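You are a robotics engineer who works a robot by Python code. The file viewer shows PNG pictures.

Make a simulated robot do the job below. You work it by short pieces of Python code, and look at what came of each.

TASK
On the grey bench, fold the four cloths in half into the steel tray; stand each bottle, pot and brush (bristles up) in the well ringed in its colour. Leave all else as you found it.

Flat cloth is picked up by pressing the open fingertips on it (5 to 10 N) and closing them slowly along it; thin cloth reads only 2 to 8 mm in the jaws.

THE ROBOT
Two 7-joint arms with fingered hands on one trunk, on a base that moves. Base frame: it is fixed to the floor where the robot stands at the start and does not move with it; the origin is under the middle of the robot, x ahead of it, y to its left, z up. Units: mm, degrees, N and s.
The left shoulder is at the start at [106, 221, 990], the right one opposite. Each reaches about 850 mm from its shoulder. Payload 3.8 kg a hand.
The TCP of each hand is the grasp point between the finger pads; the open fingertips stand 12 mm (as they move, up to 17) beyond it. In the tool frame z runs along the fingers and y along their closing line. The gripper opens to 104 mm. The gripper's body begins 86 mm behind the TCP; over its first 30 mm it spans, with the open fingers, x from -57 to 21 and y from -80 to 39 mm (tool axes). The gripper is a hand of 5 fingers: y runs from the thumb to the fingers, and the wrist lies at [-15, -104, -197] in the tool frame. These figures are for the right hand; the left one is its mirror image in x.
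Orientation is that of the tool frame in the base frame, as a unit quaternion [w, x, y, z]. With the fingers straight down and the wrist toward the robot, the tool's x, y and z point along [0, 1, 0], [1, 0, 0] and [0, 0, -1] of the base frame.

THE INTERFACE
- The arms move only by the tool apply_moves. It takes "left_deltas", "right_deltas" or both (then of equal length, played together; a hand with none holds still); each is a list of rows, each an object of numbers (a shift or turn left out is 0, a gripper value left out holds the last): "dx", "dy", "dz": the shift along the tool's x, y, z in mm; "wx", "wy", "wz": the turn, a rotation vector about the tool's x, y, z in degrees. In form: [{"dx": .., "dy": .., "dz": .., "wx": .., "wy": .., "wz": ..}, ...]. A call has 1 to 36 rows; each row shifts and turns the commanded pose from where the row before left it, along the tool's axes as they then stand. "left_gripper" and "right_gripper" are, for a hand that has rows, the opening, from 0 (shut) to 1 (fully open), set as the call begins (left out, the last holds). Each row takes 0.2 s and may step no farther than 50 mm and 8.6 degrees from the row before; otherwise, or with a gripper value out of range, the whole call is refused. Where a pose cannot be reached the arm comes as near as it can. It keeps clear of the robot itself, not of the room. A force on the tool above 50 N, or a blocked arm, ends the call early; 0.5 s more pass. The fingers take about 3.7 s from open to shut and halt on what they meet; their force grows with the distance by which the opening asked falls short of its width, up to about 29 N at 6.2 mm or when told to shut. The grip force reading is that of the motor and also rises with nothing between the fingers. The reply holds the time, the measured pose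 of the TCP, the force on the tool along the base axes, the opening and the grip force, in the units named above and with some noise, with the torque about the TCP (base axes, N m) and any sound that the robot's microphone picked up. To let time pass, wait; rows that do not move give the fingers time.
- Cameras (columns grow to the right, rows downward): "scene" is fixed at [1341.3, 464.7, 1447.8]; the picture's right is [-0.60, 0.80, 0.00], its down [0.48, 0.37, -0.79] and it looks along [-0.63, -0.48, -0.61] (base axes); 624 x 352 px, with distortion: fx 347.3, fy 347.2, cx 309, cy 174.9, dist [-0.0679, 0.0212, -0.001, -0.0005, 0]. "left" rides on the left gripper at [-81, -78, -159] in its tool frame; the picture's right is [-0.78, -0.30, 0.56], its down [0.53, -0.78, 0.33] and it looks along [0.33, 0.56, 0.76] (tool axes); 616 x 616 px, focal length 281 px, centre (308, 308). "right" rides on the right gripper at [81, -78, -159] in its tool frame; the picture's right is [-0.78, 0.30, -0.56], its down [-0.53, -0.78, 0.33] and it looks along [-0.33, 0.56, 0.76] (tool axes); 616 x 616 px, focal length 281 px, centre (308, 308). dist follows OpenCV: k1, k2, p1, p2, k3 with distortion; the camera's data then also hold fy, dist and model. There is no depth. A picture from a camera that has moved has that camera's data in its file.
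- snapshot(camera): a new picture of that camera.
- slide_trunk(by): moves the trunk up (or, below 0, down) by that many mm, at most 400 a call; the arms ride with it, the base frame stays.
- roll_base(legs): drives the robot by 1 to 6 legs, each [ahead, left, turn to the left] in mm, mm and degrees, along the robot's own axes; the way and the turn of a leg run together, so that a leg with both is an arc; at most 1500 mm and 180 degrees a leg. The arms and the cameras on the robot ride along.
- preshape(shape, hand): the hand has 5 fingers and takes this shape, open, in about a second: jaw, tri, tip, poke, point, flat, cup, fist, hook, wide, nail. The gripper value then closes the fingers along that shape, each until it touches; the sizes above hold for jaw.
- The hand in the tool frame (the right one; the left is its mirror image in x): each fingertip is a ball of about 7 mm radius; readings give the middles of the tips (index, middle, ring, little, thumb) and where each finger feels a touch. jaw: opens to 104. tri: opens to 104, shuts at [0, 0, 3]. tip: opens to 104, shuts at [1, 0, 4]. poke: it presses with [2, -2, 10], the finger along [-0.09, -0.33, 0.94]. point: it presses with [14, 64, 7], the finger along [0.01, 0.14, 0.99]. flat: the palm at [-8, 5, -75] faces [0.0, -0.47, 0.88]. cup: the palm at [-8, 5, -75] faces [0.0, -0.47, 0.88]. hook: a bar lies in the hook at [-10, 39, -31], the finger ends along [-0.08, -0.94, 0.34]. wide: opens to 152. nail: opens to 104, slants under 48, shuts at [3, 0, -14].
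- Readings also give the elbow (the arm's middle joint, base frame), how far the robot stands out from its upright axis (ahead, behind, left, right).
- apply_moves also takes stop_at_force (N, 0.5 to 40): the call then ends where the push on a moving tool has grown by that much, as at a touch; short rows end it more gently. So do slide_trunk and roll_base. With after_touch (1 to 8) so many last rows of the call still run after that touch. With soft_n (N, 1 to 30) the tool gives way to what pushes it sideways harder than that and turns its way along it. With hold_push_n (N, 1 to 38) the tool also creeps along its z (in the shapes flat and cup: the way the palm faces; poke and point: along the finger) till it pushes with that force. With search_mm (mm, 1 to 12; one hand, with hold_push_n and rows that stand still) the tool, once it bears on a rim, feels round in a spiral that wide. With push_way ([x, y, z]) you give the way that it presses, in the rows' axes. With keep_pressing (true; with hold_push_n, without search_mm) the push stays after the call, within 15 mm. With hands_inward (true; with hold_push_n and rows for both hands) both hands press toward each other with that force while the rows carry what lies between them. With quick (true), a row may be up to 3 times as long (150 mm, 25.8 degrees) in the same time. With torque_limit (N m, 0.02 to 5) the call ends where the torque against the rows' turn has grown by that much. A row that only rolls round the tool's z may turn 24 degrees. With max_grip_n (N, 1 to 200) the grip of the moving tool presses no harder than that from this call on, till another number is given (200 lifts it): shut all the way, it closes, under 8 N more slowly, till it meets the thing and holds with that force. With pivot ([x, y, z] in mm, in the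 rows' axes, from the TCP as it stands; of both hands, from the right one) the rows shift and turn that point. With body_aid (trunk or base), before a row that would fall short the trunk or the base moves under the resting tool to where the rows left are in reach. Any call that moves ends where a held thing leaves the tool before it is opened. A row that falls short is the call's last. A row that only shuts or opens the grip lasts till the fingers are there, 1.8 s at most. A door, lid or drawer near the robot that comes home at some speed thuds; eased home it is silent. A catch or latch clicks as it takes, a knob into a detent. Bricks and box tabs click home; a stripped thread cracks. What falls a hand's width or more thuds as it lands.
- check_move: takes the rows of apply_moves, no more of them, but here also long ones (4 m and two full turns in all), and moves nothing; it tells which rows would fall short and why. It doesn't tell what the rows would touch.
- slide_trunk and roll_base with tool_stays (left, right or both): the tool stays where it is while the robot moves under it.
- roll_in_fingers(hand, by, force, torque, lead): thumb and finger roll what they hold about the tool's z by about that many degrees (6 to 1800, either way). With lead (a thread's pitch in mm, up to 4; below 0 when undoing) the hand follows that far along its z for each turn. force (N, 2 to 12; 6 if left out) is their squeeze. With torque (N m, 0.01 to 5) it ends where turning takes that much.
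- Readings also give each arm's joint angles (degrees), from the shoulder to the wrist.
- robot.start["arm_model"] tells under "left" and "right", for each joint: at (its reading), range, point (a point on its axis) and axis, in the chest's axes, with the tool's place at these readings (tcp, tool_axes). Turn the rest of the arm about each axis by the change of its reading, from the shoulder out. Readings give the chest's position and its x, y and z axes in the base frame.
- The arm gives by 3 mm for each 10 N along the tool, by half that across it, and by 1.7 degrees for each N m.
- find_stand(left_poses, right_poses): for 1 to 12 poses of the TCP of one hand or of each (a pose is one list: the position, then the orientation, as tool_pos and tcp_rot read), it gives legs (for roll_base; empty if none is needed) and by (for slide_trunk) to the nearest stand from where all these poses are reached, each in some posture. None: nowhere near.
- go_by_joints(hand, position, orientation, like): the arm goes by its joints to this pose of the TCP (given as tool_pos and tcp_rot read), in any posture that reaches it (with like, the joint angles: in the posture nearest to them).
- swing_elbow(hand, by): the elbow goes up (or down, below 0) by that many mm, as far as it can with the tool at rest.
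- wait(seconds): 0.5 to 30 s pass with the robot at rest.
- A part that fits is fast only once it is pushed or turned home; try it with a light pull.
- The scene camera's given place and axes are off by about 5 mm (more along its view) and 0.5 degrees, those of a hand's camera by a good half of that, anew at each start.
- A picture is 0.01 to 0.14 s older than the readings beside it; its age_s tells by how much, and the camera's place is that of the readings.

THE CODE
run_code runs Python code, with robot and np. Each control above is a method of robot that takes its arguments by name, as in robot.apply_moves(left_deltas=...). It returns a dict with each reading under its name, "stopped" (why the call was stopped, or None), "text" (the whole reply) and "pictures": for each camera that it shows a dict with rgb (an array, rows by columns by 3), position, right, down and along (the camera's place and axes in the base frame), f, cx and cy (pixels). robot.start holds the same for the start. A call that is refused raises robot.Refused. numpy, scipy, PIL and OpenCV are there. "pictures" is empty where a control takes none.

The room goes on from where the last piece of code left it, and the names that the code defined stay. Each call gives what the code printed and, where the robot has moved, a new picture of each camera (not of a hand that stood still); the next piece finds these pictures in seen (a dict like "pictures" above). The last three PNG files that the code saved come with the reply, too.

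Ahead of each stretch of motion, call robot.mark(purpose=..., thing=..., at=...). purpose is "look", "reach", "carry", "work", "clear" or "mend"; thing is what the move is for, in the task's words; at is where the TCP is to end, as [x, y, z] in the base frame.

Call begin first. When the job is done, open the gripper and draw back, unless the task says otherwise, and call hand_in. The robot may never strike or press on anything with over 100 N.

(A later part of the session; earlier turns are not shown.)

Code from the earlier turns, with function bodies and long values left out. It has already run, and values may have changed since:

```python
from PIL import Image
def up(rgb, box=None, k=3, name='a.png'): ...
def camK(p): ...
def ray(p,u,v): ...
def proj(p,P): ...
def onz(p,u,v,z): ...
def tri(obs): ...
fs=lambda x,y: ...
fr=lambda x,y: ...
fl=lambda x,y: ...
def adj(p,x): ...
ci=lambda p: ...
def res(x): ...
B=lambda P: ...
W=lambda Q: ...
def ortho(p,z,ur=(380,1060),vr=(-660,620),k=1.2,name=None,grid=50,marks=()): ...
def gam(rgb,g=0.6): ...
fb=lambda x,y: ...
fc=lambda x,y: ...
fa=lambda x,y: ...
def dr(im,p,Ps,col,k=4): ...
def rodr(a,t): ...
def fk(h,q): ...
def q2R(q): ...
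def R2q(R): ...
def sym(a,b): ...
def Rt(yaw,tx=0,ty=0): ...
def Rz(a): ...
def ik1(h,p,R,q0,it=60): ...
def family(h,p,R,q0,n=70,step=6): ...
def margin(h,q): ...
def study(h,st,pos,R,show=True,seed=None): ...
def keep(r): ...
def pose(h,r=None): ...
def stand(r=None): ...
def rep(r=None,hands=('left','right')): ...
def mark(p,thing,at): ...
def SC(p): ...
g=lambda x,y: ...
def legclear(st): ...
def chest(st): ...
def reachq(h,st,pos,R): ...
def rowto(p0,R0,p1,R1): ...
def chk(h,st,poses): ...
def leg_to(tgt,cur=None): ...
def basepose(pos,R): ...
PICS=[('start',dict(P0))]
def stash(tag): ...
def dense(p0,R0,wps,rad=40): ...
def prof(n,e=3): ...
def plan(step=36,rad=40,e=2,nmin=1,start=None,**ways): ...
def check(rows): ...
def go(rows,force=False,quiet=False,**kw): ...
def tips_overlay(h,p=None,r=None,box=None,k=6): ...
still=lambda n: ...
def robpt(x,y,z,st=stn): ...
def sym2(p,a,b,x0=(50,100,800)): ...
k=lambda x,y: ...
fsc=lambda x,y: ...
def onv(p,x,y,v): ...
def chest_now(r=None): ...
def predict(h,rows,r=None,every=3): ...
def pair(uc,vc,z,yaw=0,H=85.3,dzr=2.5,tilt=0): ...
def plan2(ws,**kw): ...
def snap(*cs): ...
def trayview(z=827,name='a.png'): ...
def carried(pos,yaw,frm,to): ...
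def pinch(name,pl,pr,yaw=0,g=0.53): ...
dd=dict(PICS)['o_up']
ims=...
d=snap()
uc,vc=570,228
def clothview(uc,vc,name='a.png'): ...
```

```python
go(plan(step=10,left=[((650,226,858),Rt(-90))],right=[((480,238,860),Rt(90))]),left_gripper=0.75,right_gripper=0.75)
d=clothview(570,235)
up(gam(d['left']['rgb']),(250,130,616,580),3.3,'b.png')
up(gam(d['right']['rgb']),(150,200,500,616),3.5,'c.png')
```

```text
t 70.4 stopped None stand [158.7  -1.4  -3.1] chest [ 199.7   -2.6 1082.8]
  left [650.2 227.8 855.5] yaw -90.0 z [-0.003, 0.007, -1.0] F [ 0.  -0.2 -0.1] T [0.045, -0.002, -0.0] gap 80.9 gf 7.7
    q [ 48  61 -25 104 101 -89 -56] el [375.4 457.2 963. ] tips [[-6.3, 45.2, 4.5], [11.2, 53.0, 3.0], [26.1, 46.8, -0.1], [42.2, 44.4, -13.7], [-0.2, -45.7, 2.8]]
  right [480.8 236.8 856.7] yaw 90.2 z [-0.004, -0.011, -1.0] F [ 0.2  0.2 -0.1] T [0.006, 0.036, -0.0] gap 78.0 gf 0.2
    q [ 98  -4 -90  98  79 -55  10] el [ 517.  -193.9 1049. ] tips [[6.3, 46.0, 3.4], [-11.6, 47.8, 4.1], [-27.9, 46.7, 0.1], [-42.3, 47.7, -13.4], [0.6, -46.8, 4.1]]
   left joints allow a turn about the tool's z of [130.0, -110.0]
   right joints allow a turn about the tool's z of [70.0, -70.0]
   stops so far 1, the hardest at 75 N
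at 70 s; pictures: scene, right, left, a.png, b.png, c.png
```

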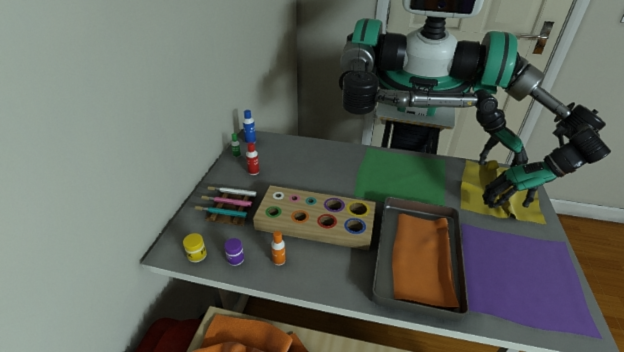

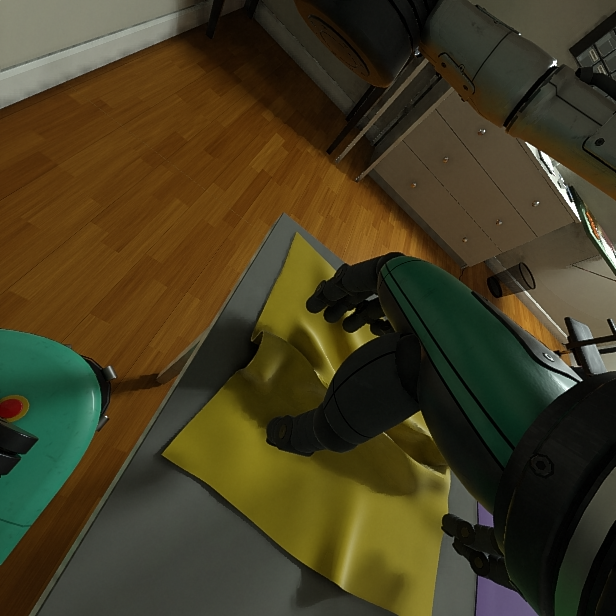

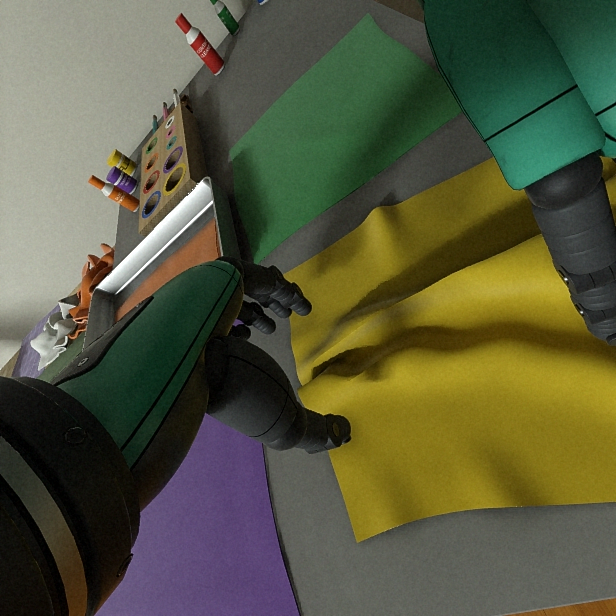

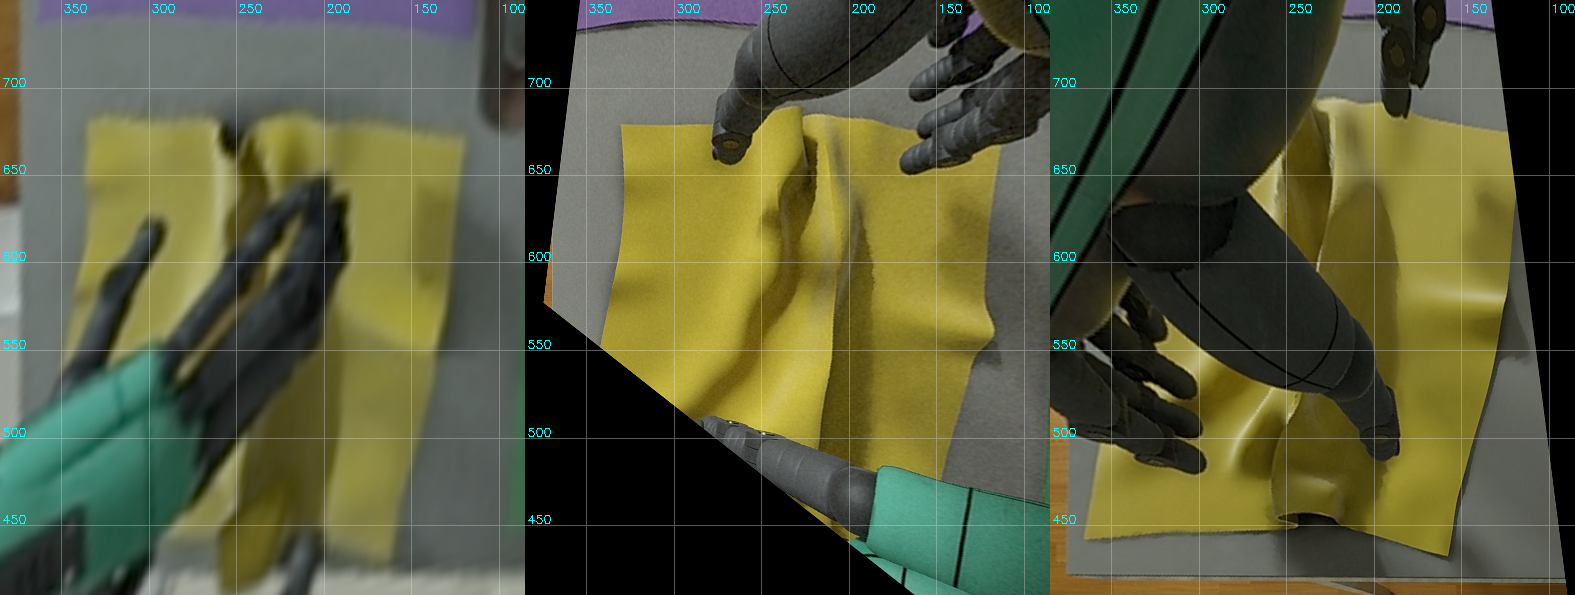

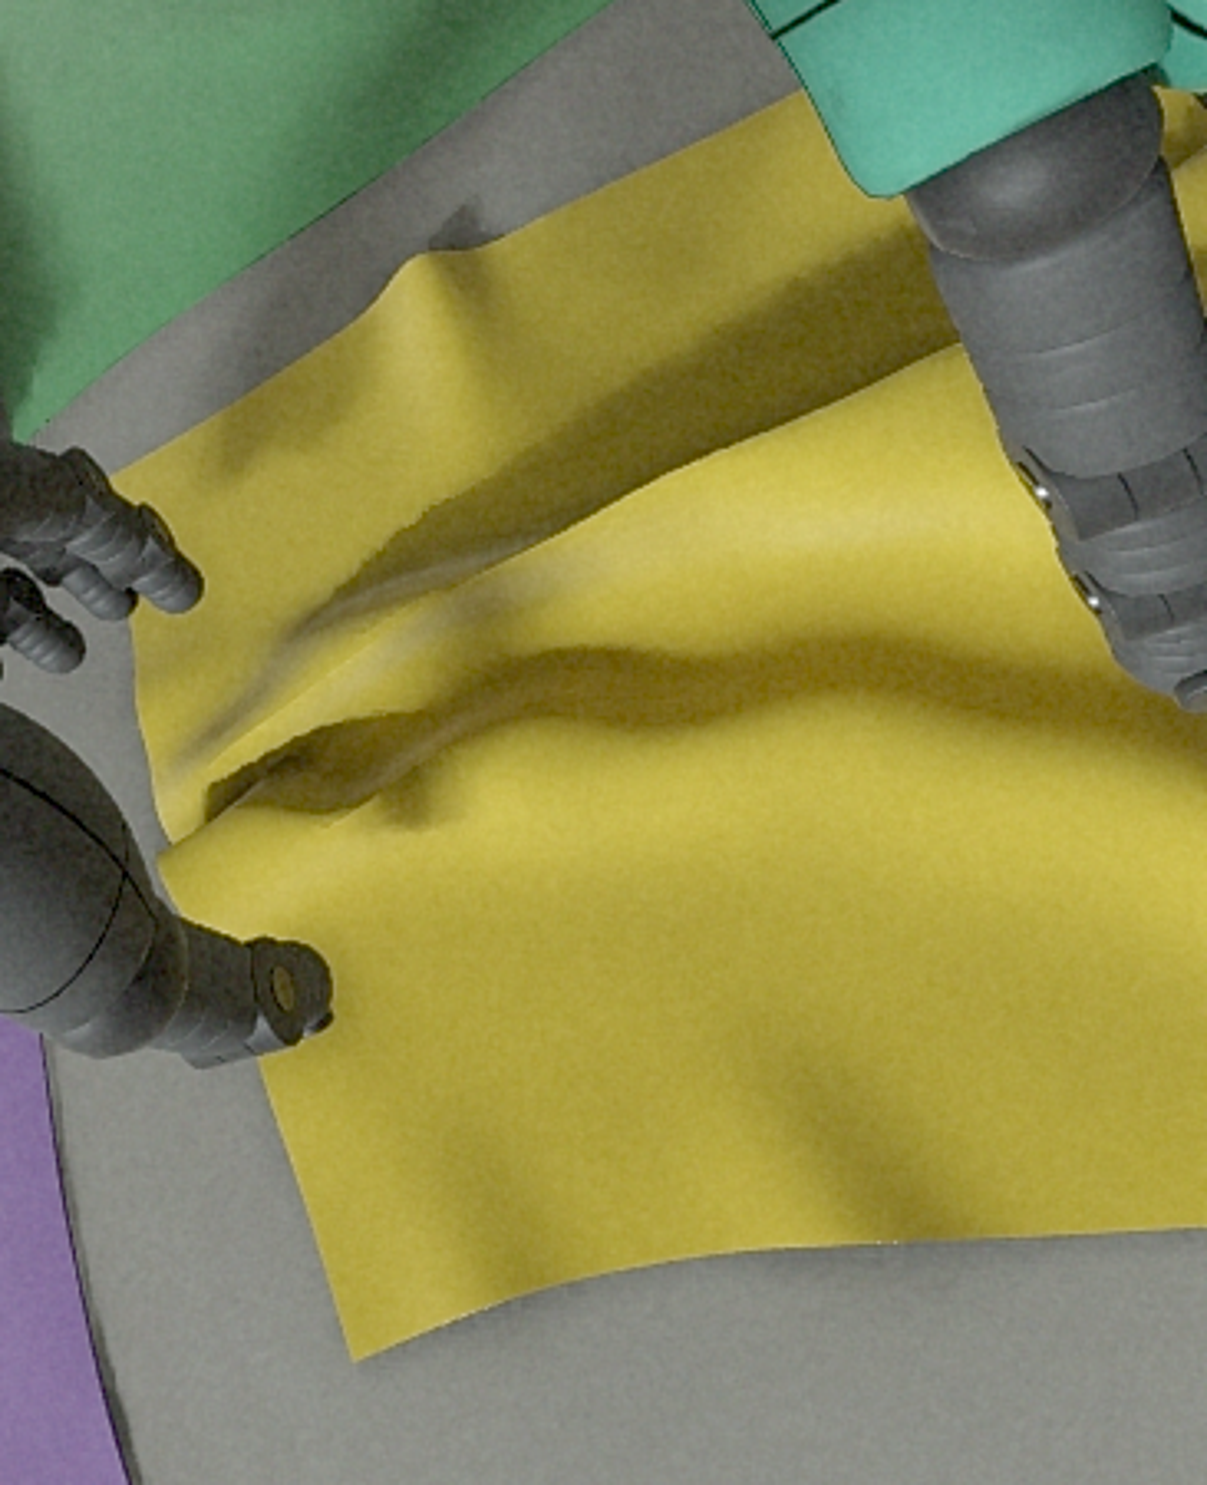

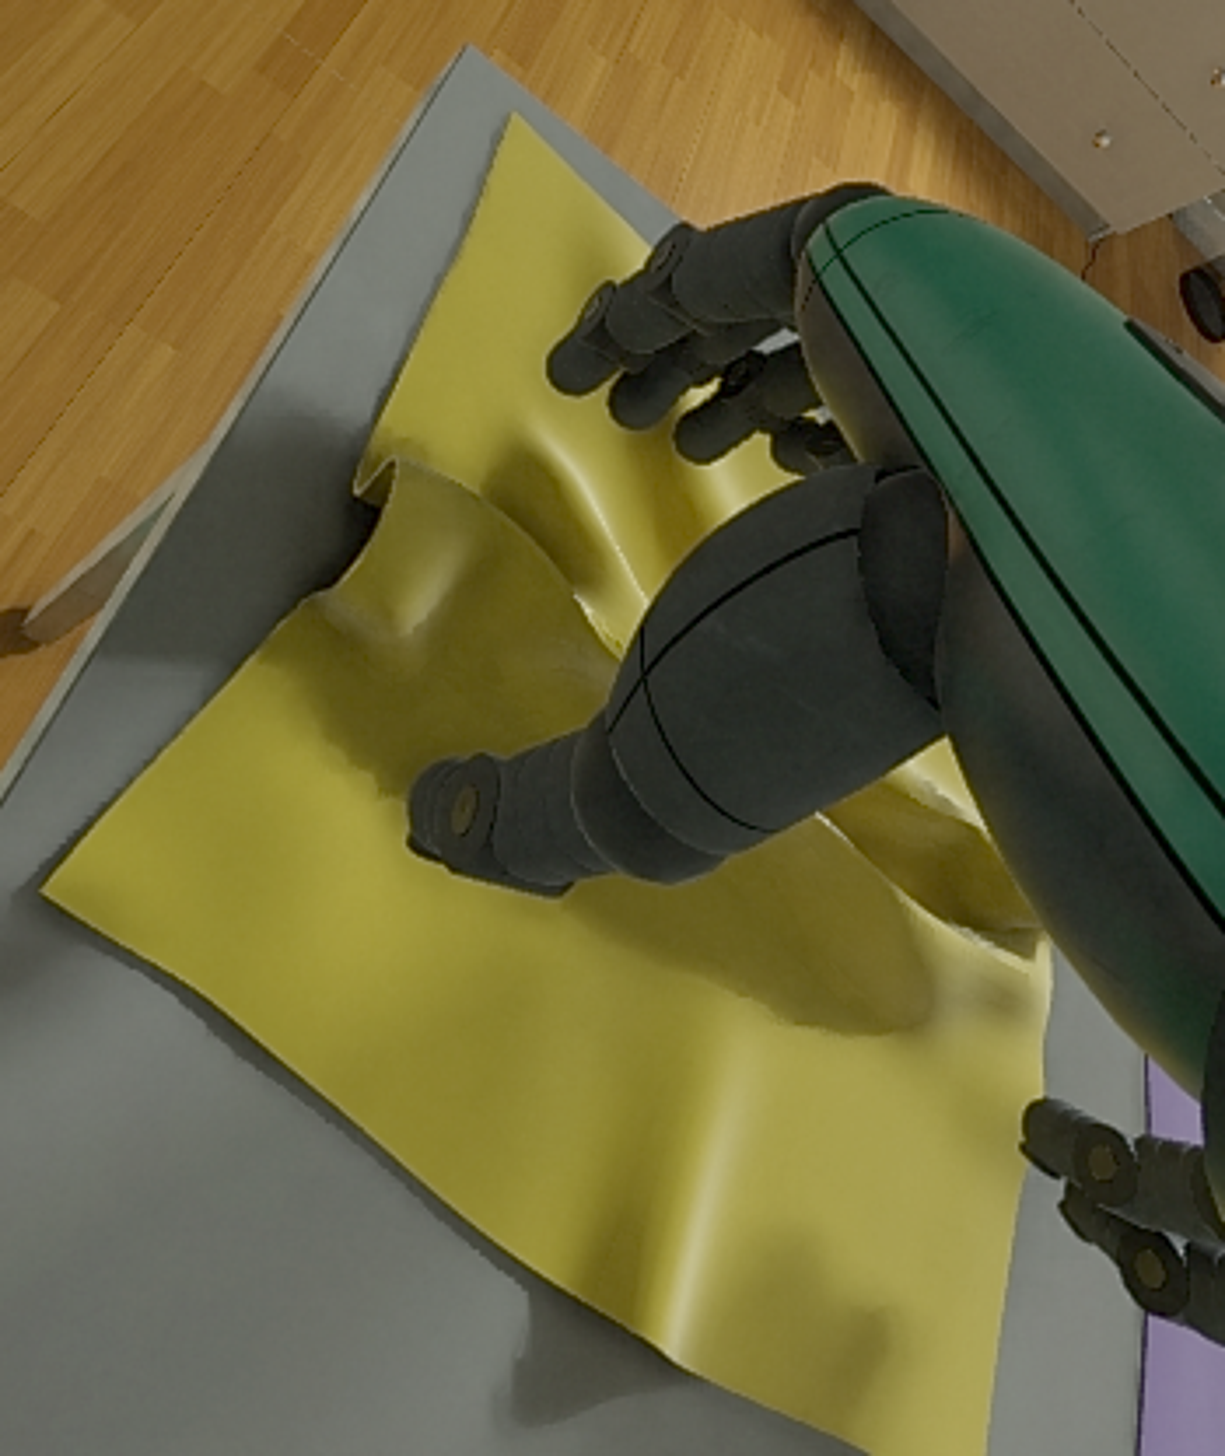

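```python
mark('mend','yellow cloth',(655,110,834))
go(plan(step=12,nmin=13,rad=15,left=[((646,165,862),Rt(-90)),((644,143,856),Rt(-90)),((644,143,839),Rt(-90))],right=[((474,195,864),Rt(90)),((471,178,858),Rt(90)),((471,178,841),Rt(90))]),quiet=True,left_gripper=0.14,right_gripper=0.14)
r=keep(robot.apply_moves(left_deltas=still(5),right_deltas=still(5),hold_push_n=5)); rep()
pl,_=pose('left'); pr,_=pose('right')
rows=plan(step=6,left=[(pl+[11,-33,0],pose('left')[1])],right=[(pr+[10,-54,0],pose('right')[1])])
go(rows,hold_push_n=5)
d=clothview(570,215)
```

```text
t 75.0 stopped None stand [158.7  -1.4  -3.1] chest [ 199.1   -2.9 1083. ]
  left [644.6 142.1 833.3] yaw -89.8 z [-0.001, -0.004, -1.0] F [0.1 0.1 6.1] T [-0.009, -0.004, -0.01] gap 14.8 gf 0.0
    q [ 50  51 -32 108  92 -84 -47] el [399.7 426.4 934.1] tips [[-5.2, 14.1, 4.3], [10.0, 13.0, 3.9], [27.1, 15.0, -0.3], [42.5, 16.8, -12.6], [0.3, -15.9, 2.2]]
  right [470.7 178.5 836.1] yaw 89.7 z [0.005, -0.003, -1.0] F [0.4 0.  3.7] T [-0.012, 0.027, 0.01] gap 13.9 gf 0.0
    q [ 97   8 -92 112  75 -54  14] el [ 516.6 -253.  1040. ] tips [[6.7, 13.7, 4.1], [-11.0, 13.6, 3.6], [-28.4, 14.9, 0.5], [-42.7, 16.3, -12.5], [-0.3, -14.7, 3.1]]
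   left_mean force [0.07, -0.14, 2.32]
   right_mean force [0.2, 0.18, 2.22]
   left joints allow a turn about the tool's z of [140.0, -100.0]
   right joints allow a turn about the tool's z of [70.0, -100.0]
   stops so far 1, the hardest at 75 N
t 77.9 stopped None stand [158.7  -1.4  -3.1] chest [ 198.8   -2.3 1082.7]
  left [655.1 111.5 833.4] yaw -89.9 z [-0.002, -0.002, -1.0] F [-0.9  2.5  5.7] T [0.017, -0.036, 0.03] gap 14.2 gf 0.1
    q [ 54  46 -36 106  88 -85 -44] el [421.3 403.8 927.1] tips [[-5.8, 15.2, 4.3], [10.0, 13.0, 3.9], [27.1, 15.0, -0.3], [42.5, 16.8, -12.6], [0.3, -15.9, 2.2]]
  right [479.6 125.4 835.5] yaw 89.8 z [0.001, 0.004, -1.0] F [0.1 1.8 2.7] T [-0.11, 0.05, 0.01] gap 15.4 gf 0.1
    q [ 96  19 -92 119  77 -53   9] el [ 505.5 -309.5 1037.9] tips [[6.7, 13.7, 4.1], [-11.2, 14.7, 3.4], [-28.4, 14.9, 0.5], [-42.7, 16.3, -12.5], [-1.0, -15.7, 3.2]]
   left joints allow a turn about the tool's z of [140.0, -190.0]
   right joints allow a turn about the tool's z of [100.0, -160.0]
   stops so far 1, the hardest at 75 N
at 78 s; pictures: scene, right, left, a.png
```

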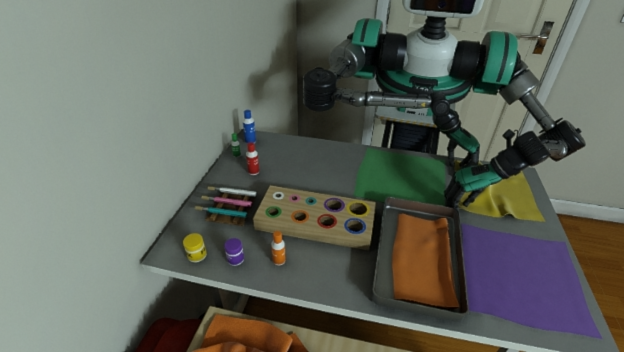

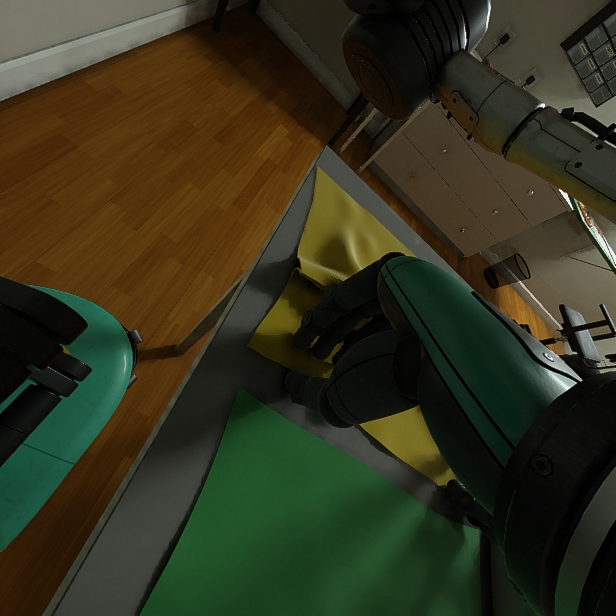

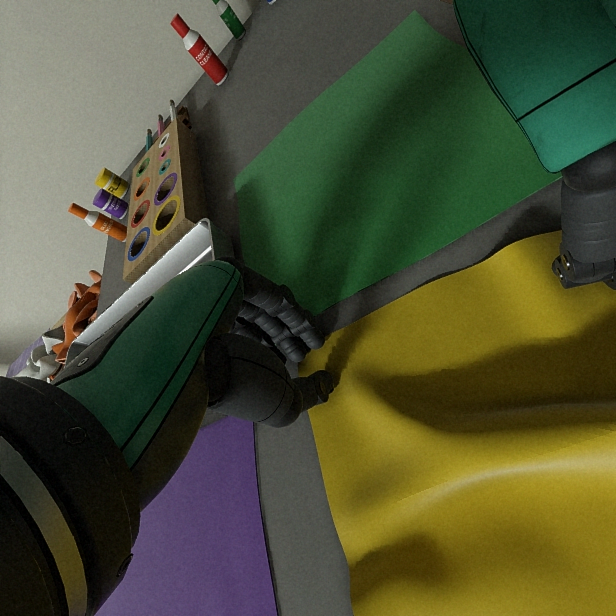

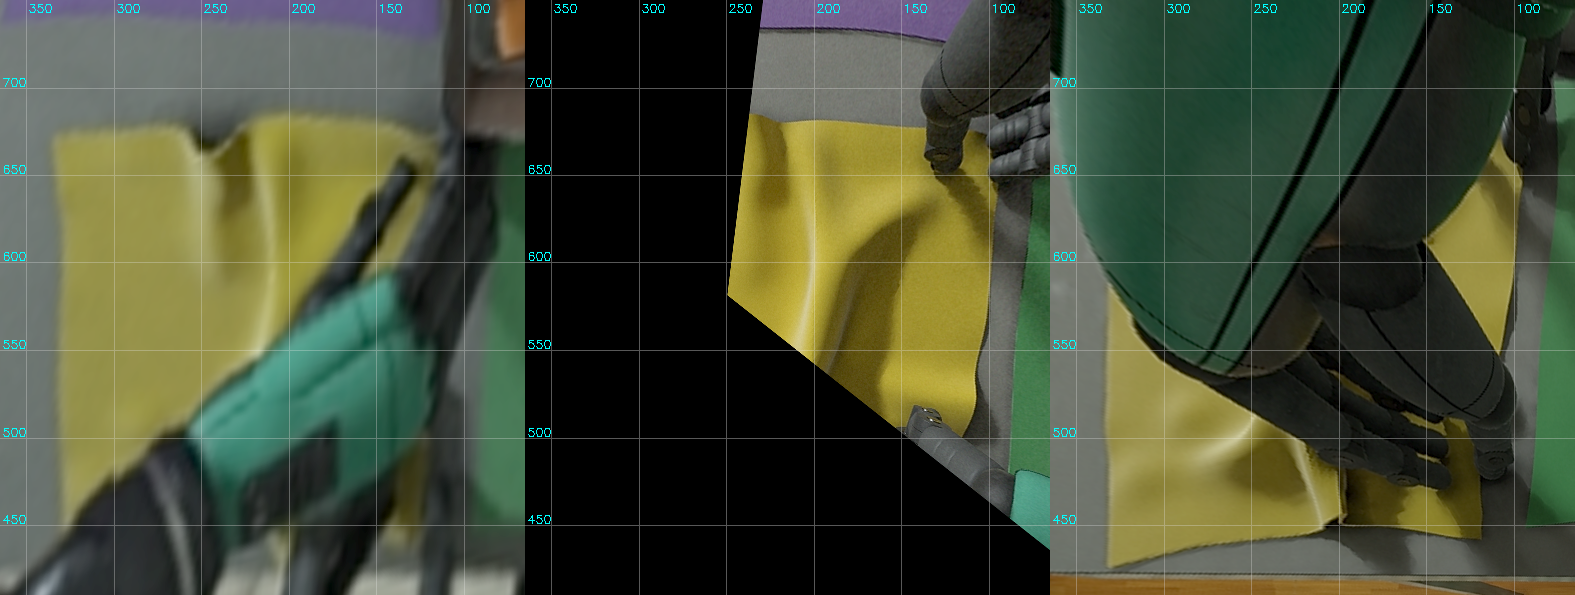

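```python
up(gam(d['right']['rgb']),(230,150,430,400),6,'b.png')
up(gam(d['scene']['rgb']),(440,140,570,240),10,'c.png')
```

```text
at 78 s; pictures: b.png, c.png
```

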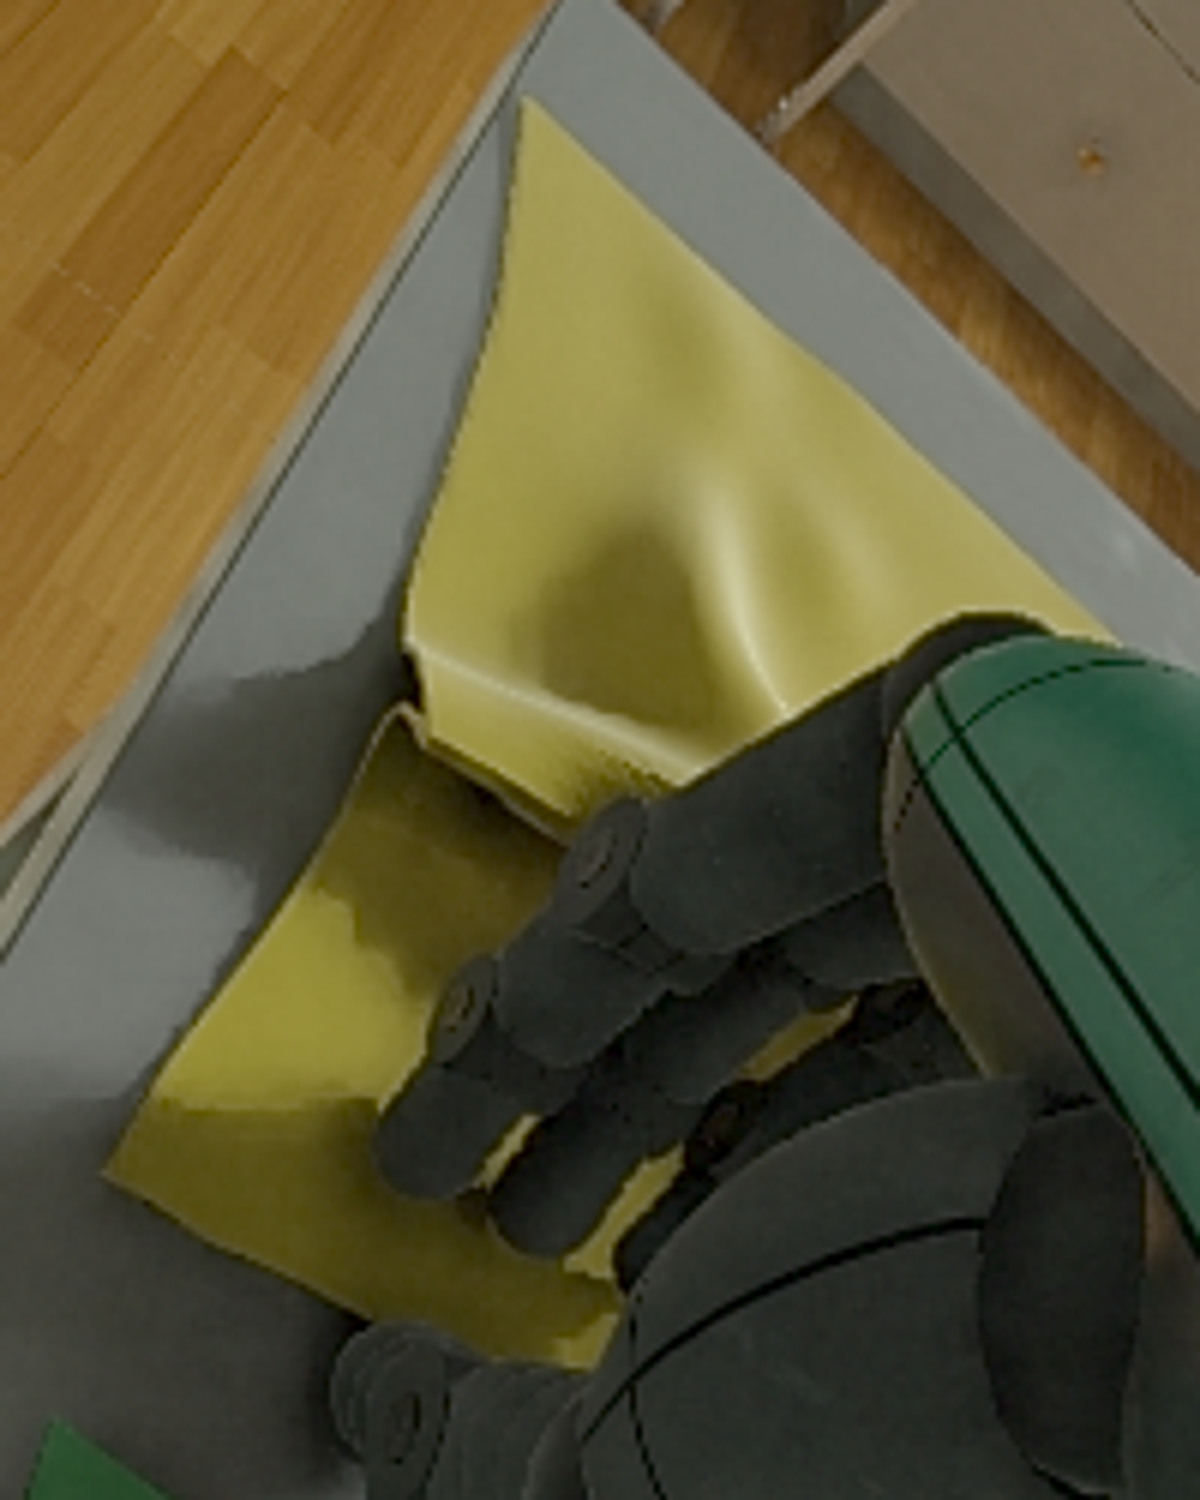

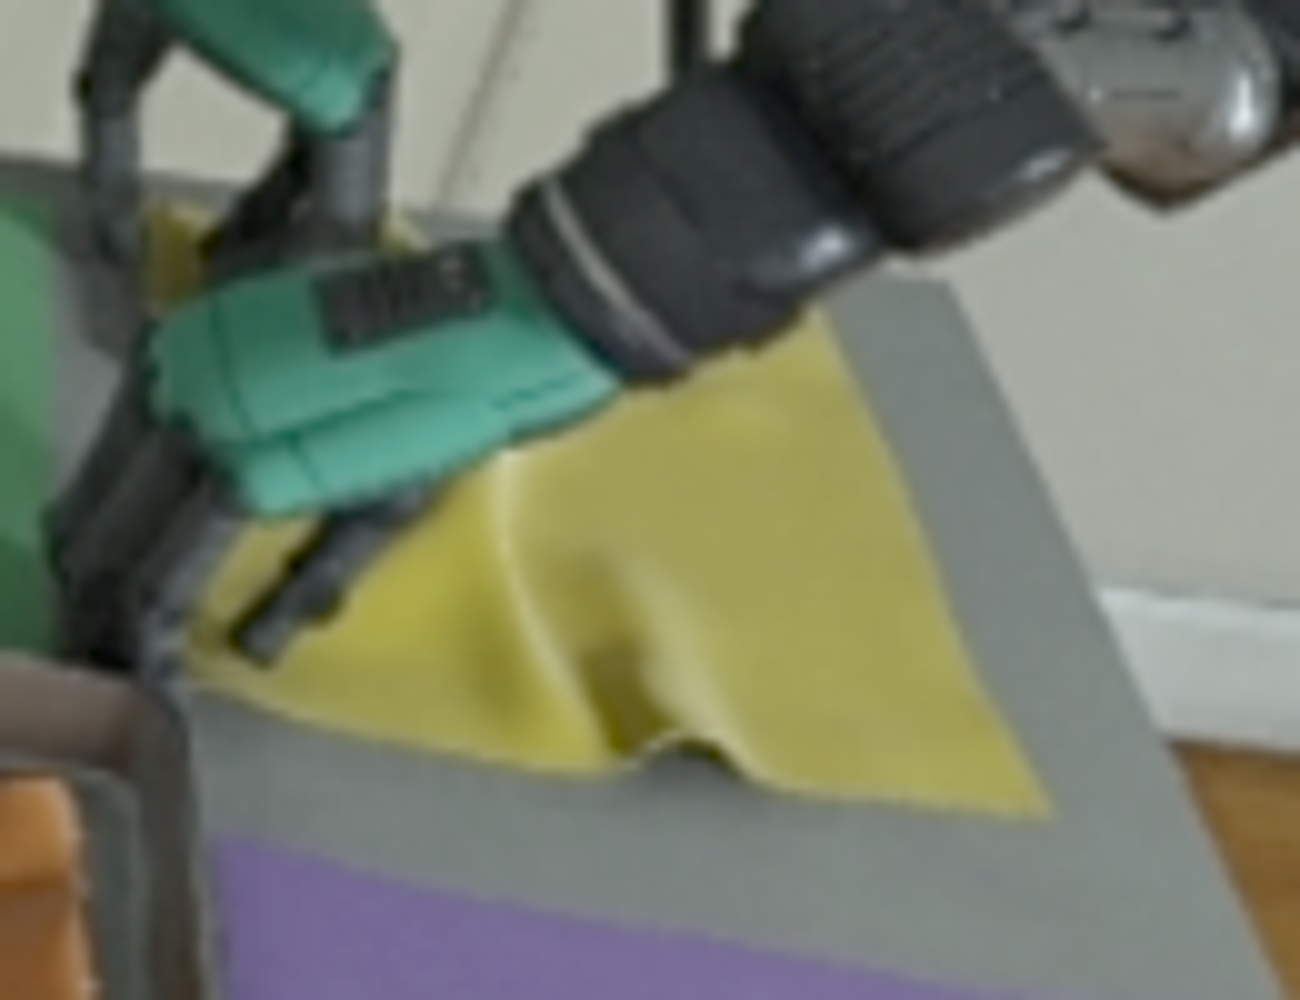

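```python
mark('mend','yellow cloth',(545,335,834))
rows=plan(step=26,rad=25,left=[((652,120,868),Rt(-90)),((625,235,868),Rt(-90)),((548,262,862),Rt(-90)),((545,263,841),Rt(-90))])
_=predict('left',rows['left_deltas'],every=5)
go(rows,quiet=True)
r=keep(robot.apply_moves(left_deltas=still(5),right_deltas=still(5),hold_push_n=5)); rep()
pl,Rl=pose('left')
rows=plan(step=7,left=[(pl+[4,62,0],Rl)]); rows['right_deltas']=still(len(rows['left_deltas']))
go(rows,hold_push_n=5)
d=clothview(570,225)
up(gam(d['right']['rgb']),(230,150,430,400),6,'b.png')
```

```text
left 0 [654.3 113.5 841.7] [ 55  46 -35 106  89 -86 -44] el [422. 405. 930.] wr [ 670.  218. 1039.]
left 5 [630.8 210.3 868. ] [ 47  61 -23 109 101 -88 -52] el [369. 461. 964.] wr [ 646.  315. 1065.]
left 10 [546.2 262.6 849.5] [ 18 111 -21 123 141 -54 -82] el [ 283.  490. 1173.] wr [ 561.  367. 1047.]
left 11 [545. 263. 841.] [ 18 111 -21 123 141 -53 -82] el [ 285.  491. 1170.] wr [ 560.  367. 1038.]
t 82.5 stopped None stand [158.7  -1.4  -3.1] chest [ 198.9   -2.7 1083.3]
  left [544.6 261.  832.1] yaw -90.0 z [0.003, 0.003, -1.0] F [-0.5 -0.6  1.8] T [0.059, 0.015, -0.01] gap 14.5 gf 0.1
    q [ 27 104 -28 124 131 -56 -76] el [ 279.1  501.8 1134. ] tips [[-5.8, 15.2, 4.3], [11.3, 13.7, 4.3], [27.1, 15.0, -0.3], [42.5, 16.8, -12.6], [0.3, -15.9, 2.2]]
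  right [479.8 124.6 835.5] yaw 89.9 z [0.001, 0.004, -1.0] F [-1.1  0.8  5.6] T [-0.097, 0.045, -0.03] gap 14.2 gf 0.0
    q [ 96  19 -92 119  77 -53   9] el [ 504.3 -310.2 1038.1] tips [[6.7, 13.7, 4.1], [-11.3, 14.8, 4.6], [-28.4, 14.9, 0.5], [-42.7, 16.3, -12.5], [0.4, -14.7, 2.0]]
   left_mean force [0.04, -0.31, 0.72]
   right_mean force [-0.73, 0.48, 5.22]
   left joints allow a turn about the tool's z of [150.0, -50.0]
   right joints allow a turn about the tool's z of [100.0, -160.0]
   stops so far 1, the hardest at 75 N
t 85.2 stopped None stand [158.7  -1.4  -3.1] chest [ 199.    -3.5 1083.8]
  left [548.4 322.  832.6] yaw -90.0 z [0.002, -0.0, -1.0] F [ 0.2 -3.2  4.9] T [-0.041, -0.007, -0.03] gap 14.8 gf 0.0
    q [ 32 108 -37 116 139 -61 -89] el [ 265.8  498.9 1151.1] tips [[-6.0, 16.9, 3.8], [10.8, 14.4, 2.8], [27.1, 15.0, -0.3], [42.5, 16.8, -12.6], [0.3, -15.9, 2.2]]
  right [480.5 124.5 835.1] yaw 89.8 z [0.001, 0.004, -1.0] F [0.6 0.5 4.7] T [-0.106, 0.04, 0.02] gap 15.9 gf 0.2
    q [ 96  19 -92 119  77 -53   9] el [ 504.6 -309.  1038.1] tips [[5.9, 14.4, 4.1], [-10.4, 15.3, 4.9], [-28.4, 14.9, 0.5], [-42.7, 16.3, -12.5], [0.4, -14.7, 2.0]]
   left joints allow a turn about the tool's z of [130.0, -70.0]
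   right joints allow a turn about the tool's z of [100.0, -160.0]
   stops so far 1, the hardest at 75 N
at 85 s; pictures: scene, left, a.png, b.png
```

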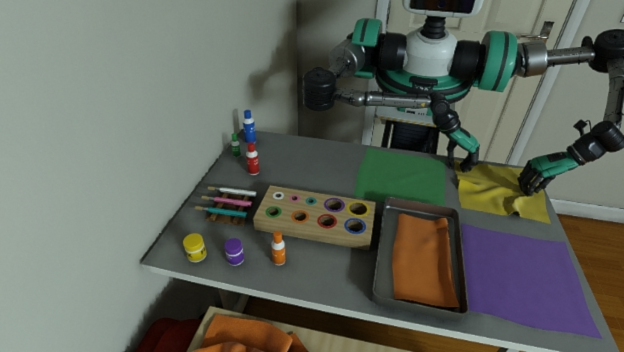

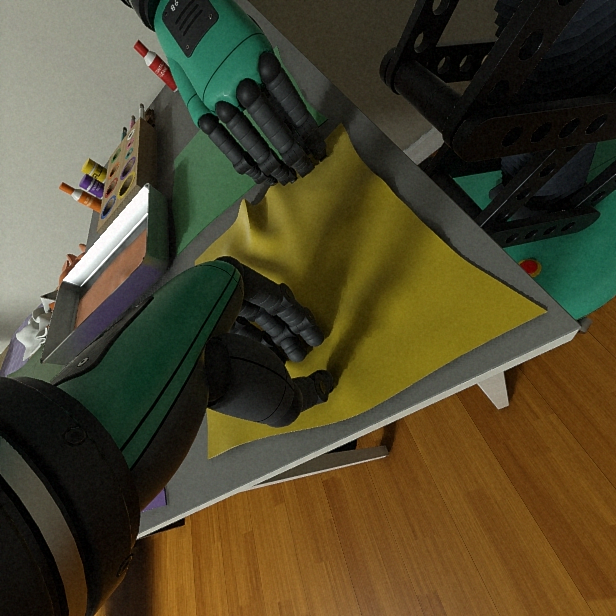

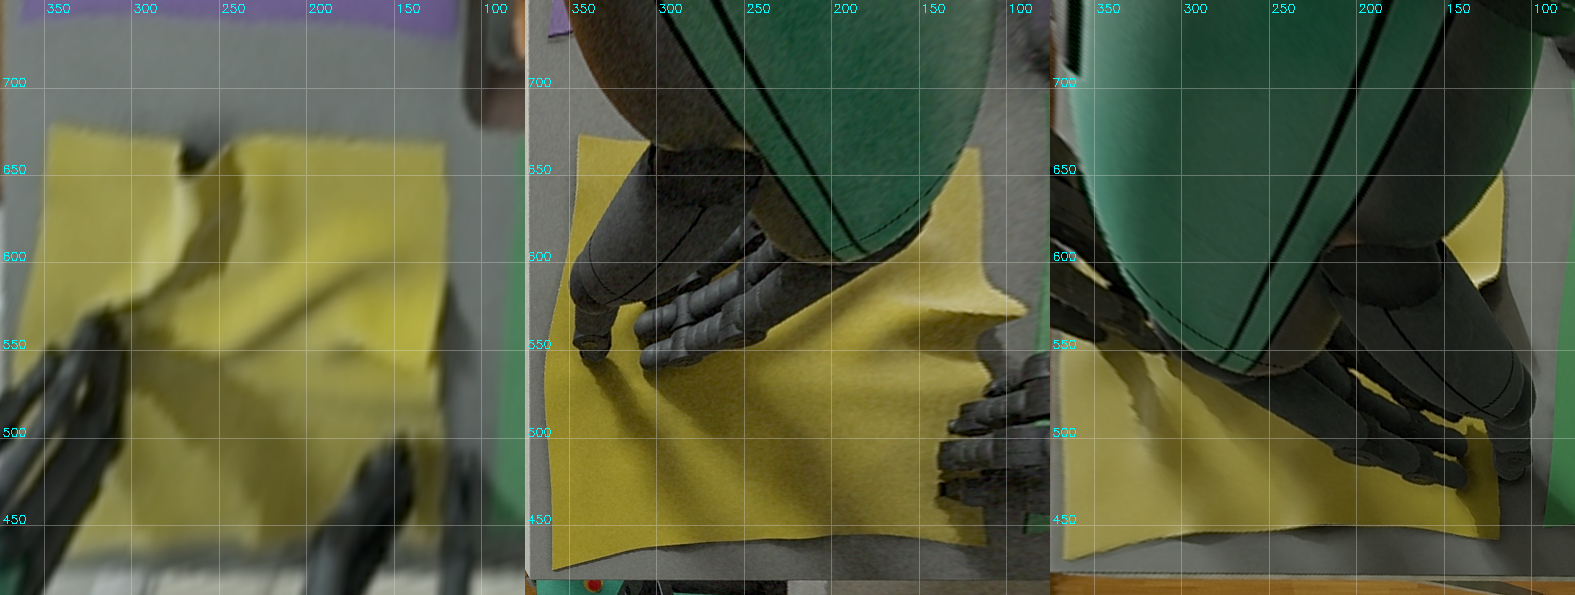

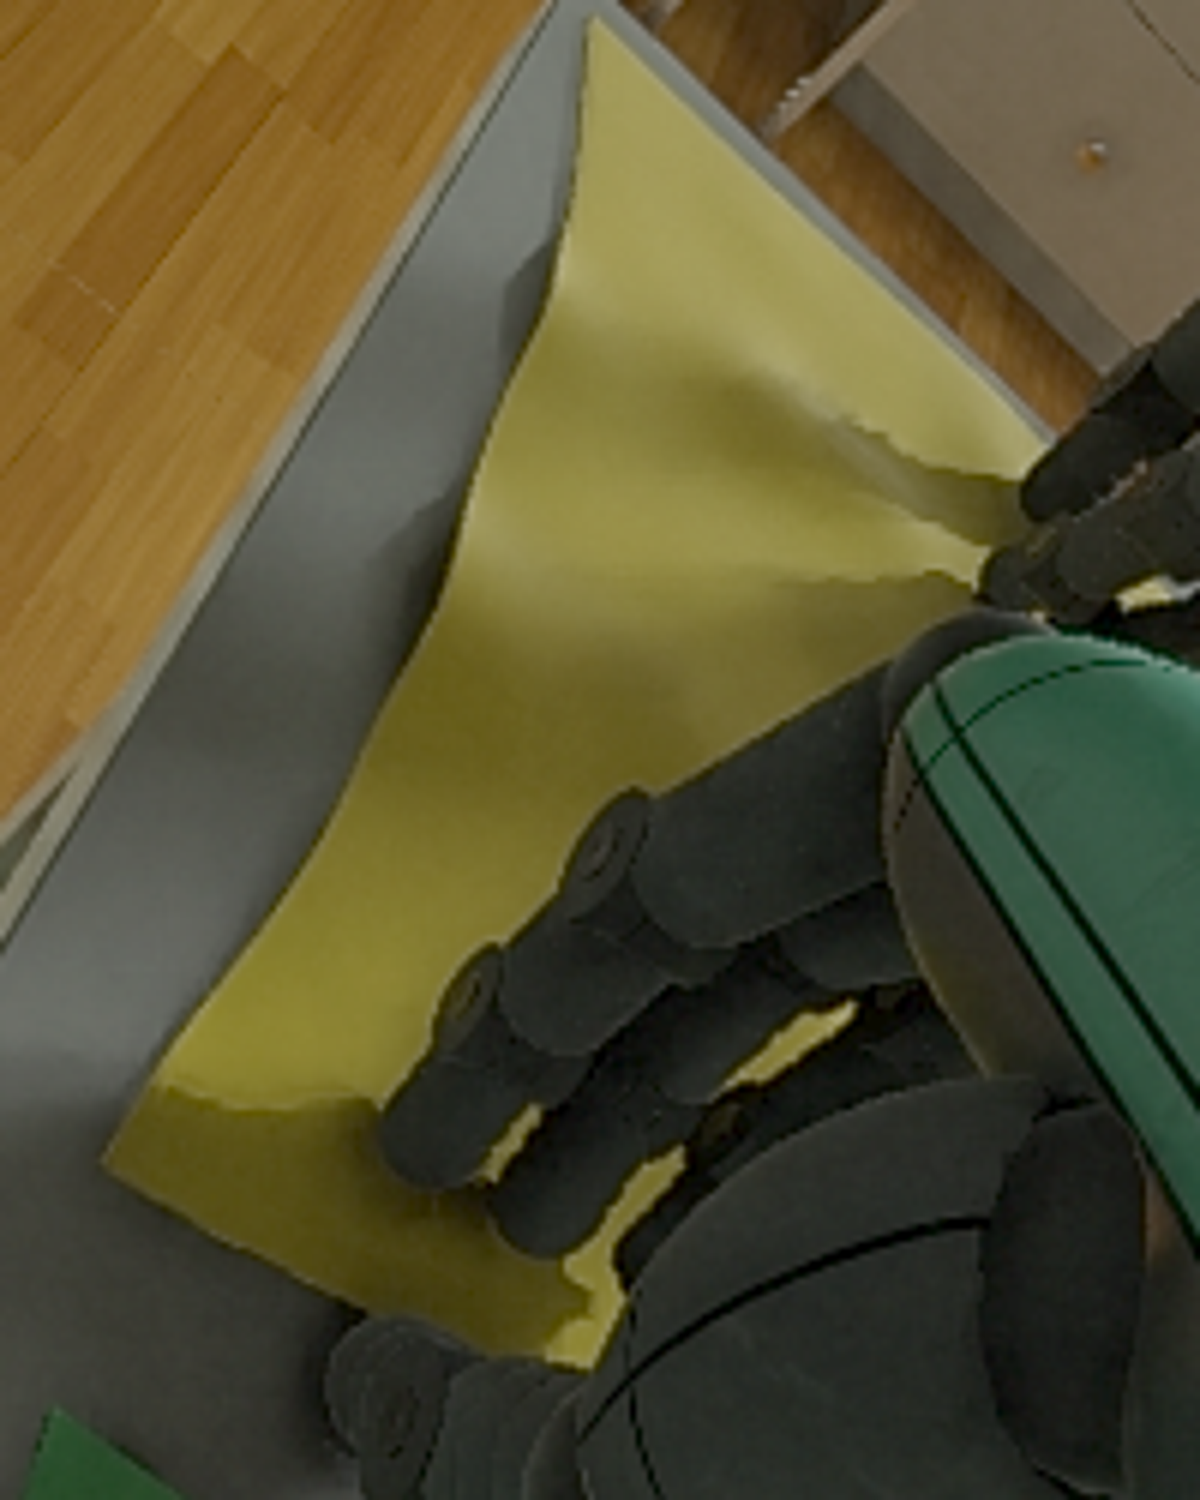

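```python
rows=plan(step=20,rad=20,left=[((552,320,864),Rt(-90)),((625,262,866),Rt(-90,-0.5)),((642,256,860),Rt(-90,-0.5)),((642,256,839),Rt(-90,-0.5))],
          right=[((480,128,864),Rt(90)),((480,235,864),Rt(90)),((480,241,855),Rt(90))])
_=predict('left',rows['left_deltas'],every=3); print(check(rows))
```

```text
left 0 [549.1 321.6 838.7] [ 32 108 -36 116 139 -61 -89] el [ 264.  498. 1152.] wr [ 564.  426. 1036.]
left 3 [570.2 305.5 864.5] [ 29 103 -25 114 135 -66 -81] el [ 277.  502. 1133.] wr [ 585.  410. 1062.]
left 6 [613.3 271.3 865.7] [ 34  73 -15 108 111 -85 -63] el [ 325.  489. 1001.] wr [ 628.  377. 1062.]
left 9 [642.  256.  845.1] [ 42  65 -21 103 104 -87 -62] el [354. 469. 971.] wr [ 657.  362. 1041.]
left 10 [642. 256. 839.] [ 42  65 -21 103 104 -87 -63] el [353. 469. 969.] wr [ 657.  362. 1035.]
every row is in reach
at 85 s; pictures: scene
```

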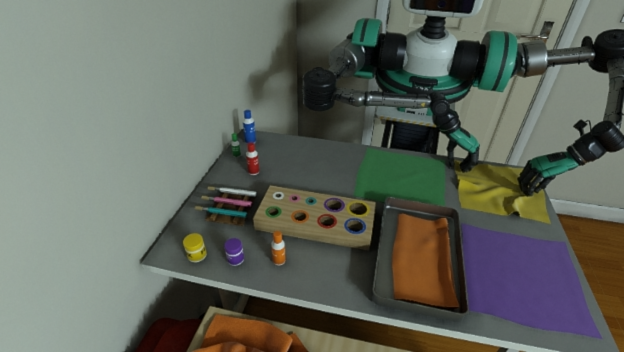

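```python
mark('mend','yellow cloth',(642,256,834))
rows=plan(step=20,rad=20,left=[((552,320,864),Rt(-90)),((625,262,866),Rt(-90,-0.5)),((640,254,862),Rt(-90,-0.5))],
          right=[((480,128,864),Rt(90)),((480,235,864),Rt(90)),((480,241,860),Rt(90))])
go(rows,left_gripper=0.34,right_gripper=0.35)
d=clothview(570,232)
up(gam(d['left']['rgb']),(250,130,616,580),3.3,'b.png')
```

```text
t 87.7 stopped None stand [158.7  -1.4  -3.1] chest [ 199.9   -2.8 1082. ]
  left [639.9 255.  859.4] yaw -89.9 z [0.001, -0.004, -1.0] F [-0.1 -0.1  0.2] T [0.032, 0.026, 0.0] gap 34.2 gf 0.0
    q [ 44  66 -22 104 105 -88 -60] el [354.9 473.1 977. ] tips [[-5.9, 24.1, 4.0], [11.2, 25.5, 3.8], [27.1, 25.0, 1.7], [43.7, 27.4, -12.0], [-0.5, -25.4, 3.2]]
  right [479.5 240.7 857.8] yaw 90.0 z [0.001, -0.006, -1.0] F [-0.   0.2 -0.1] T [0.0, 0.0, 0.01] gap 36.8 gf 0.0
    q [ 98  -4 -89  98  79 -56  11] el [ 517.3 -190.7 1049.1] tips [[5.7, 26.1, 3.9], [-10.8, 25.2, 4.2], [-28.7, 26.3, -0.1], [-42.5, 27.9, -11.3], [-0.7, -26.1, 2.3]]
   left joints allow a turn about the tool's z of [130.0, -210.0]
   right joints allow a turn about the tool's z of [60.0, -70.0]
   stops so far 1, the hardest at 75 N
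at 88 s; pictures: scene, right, left, a.png, b.png
```

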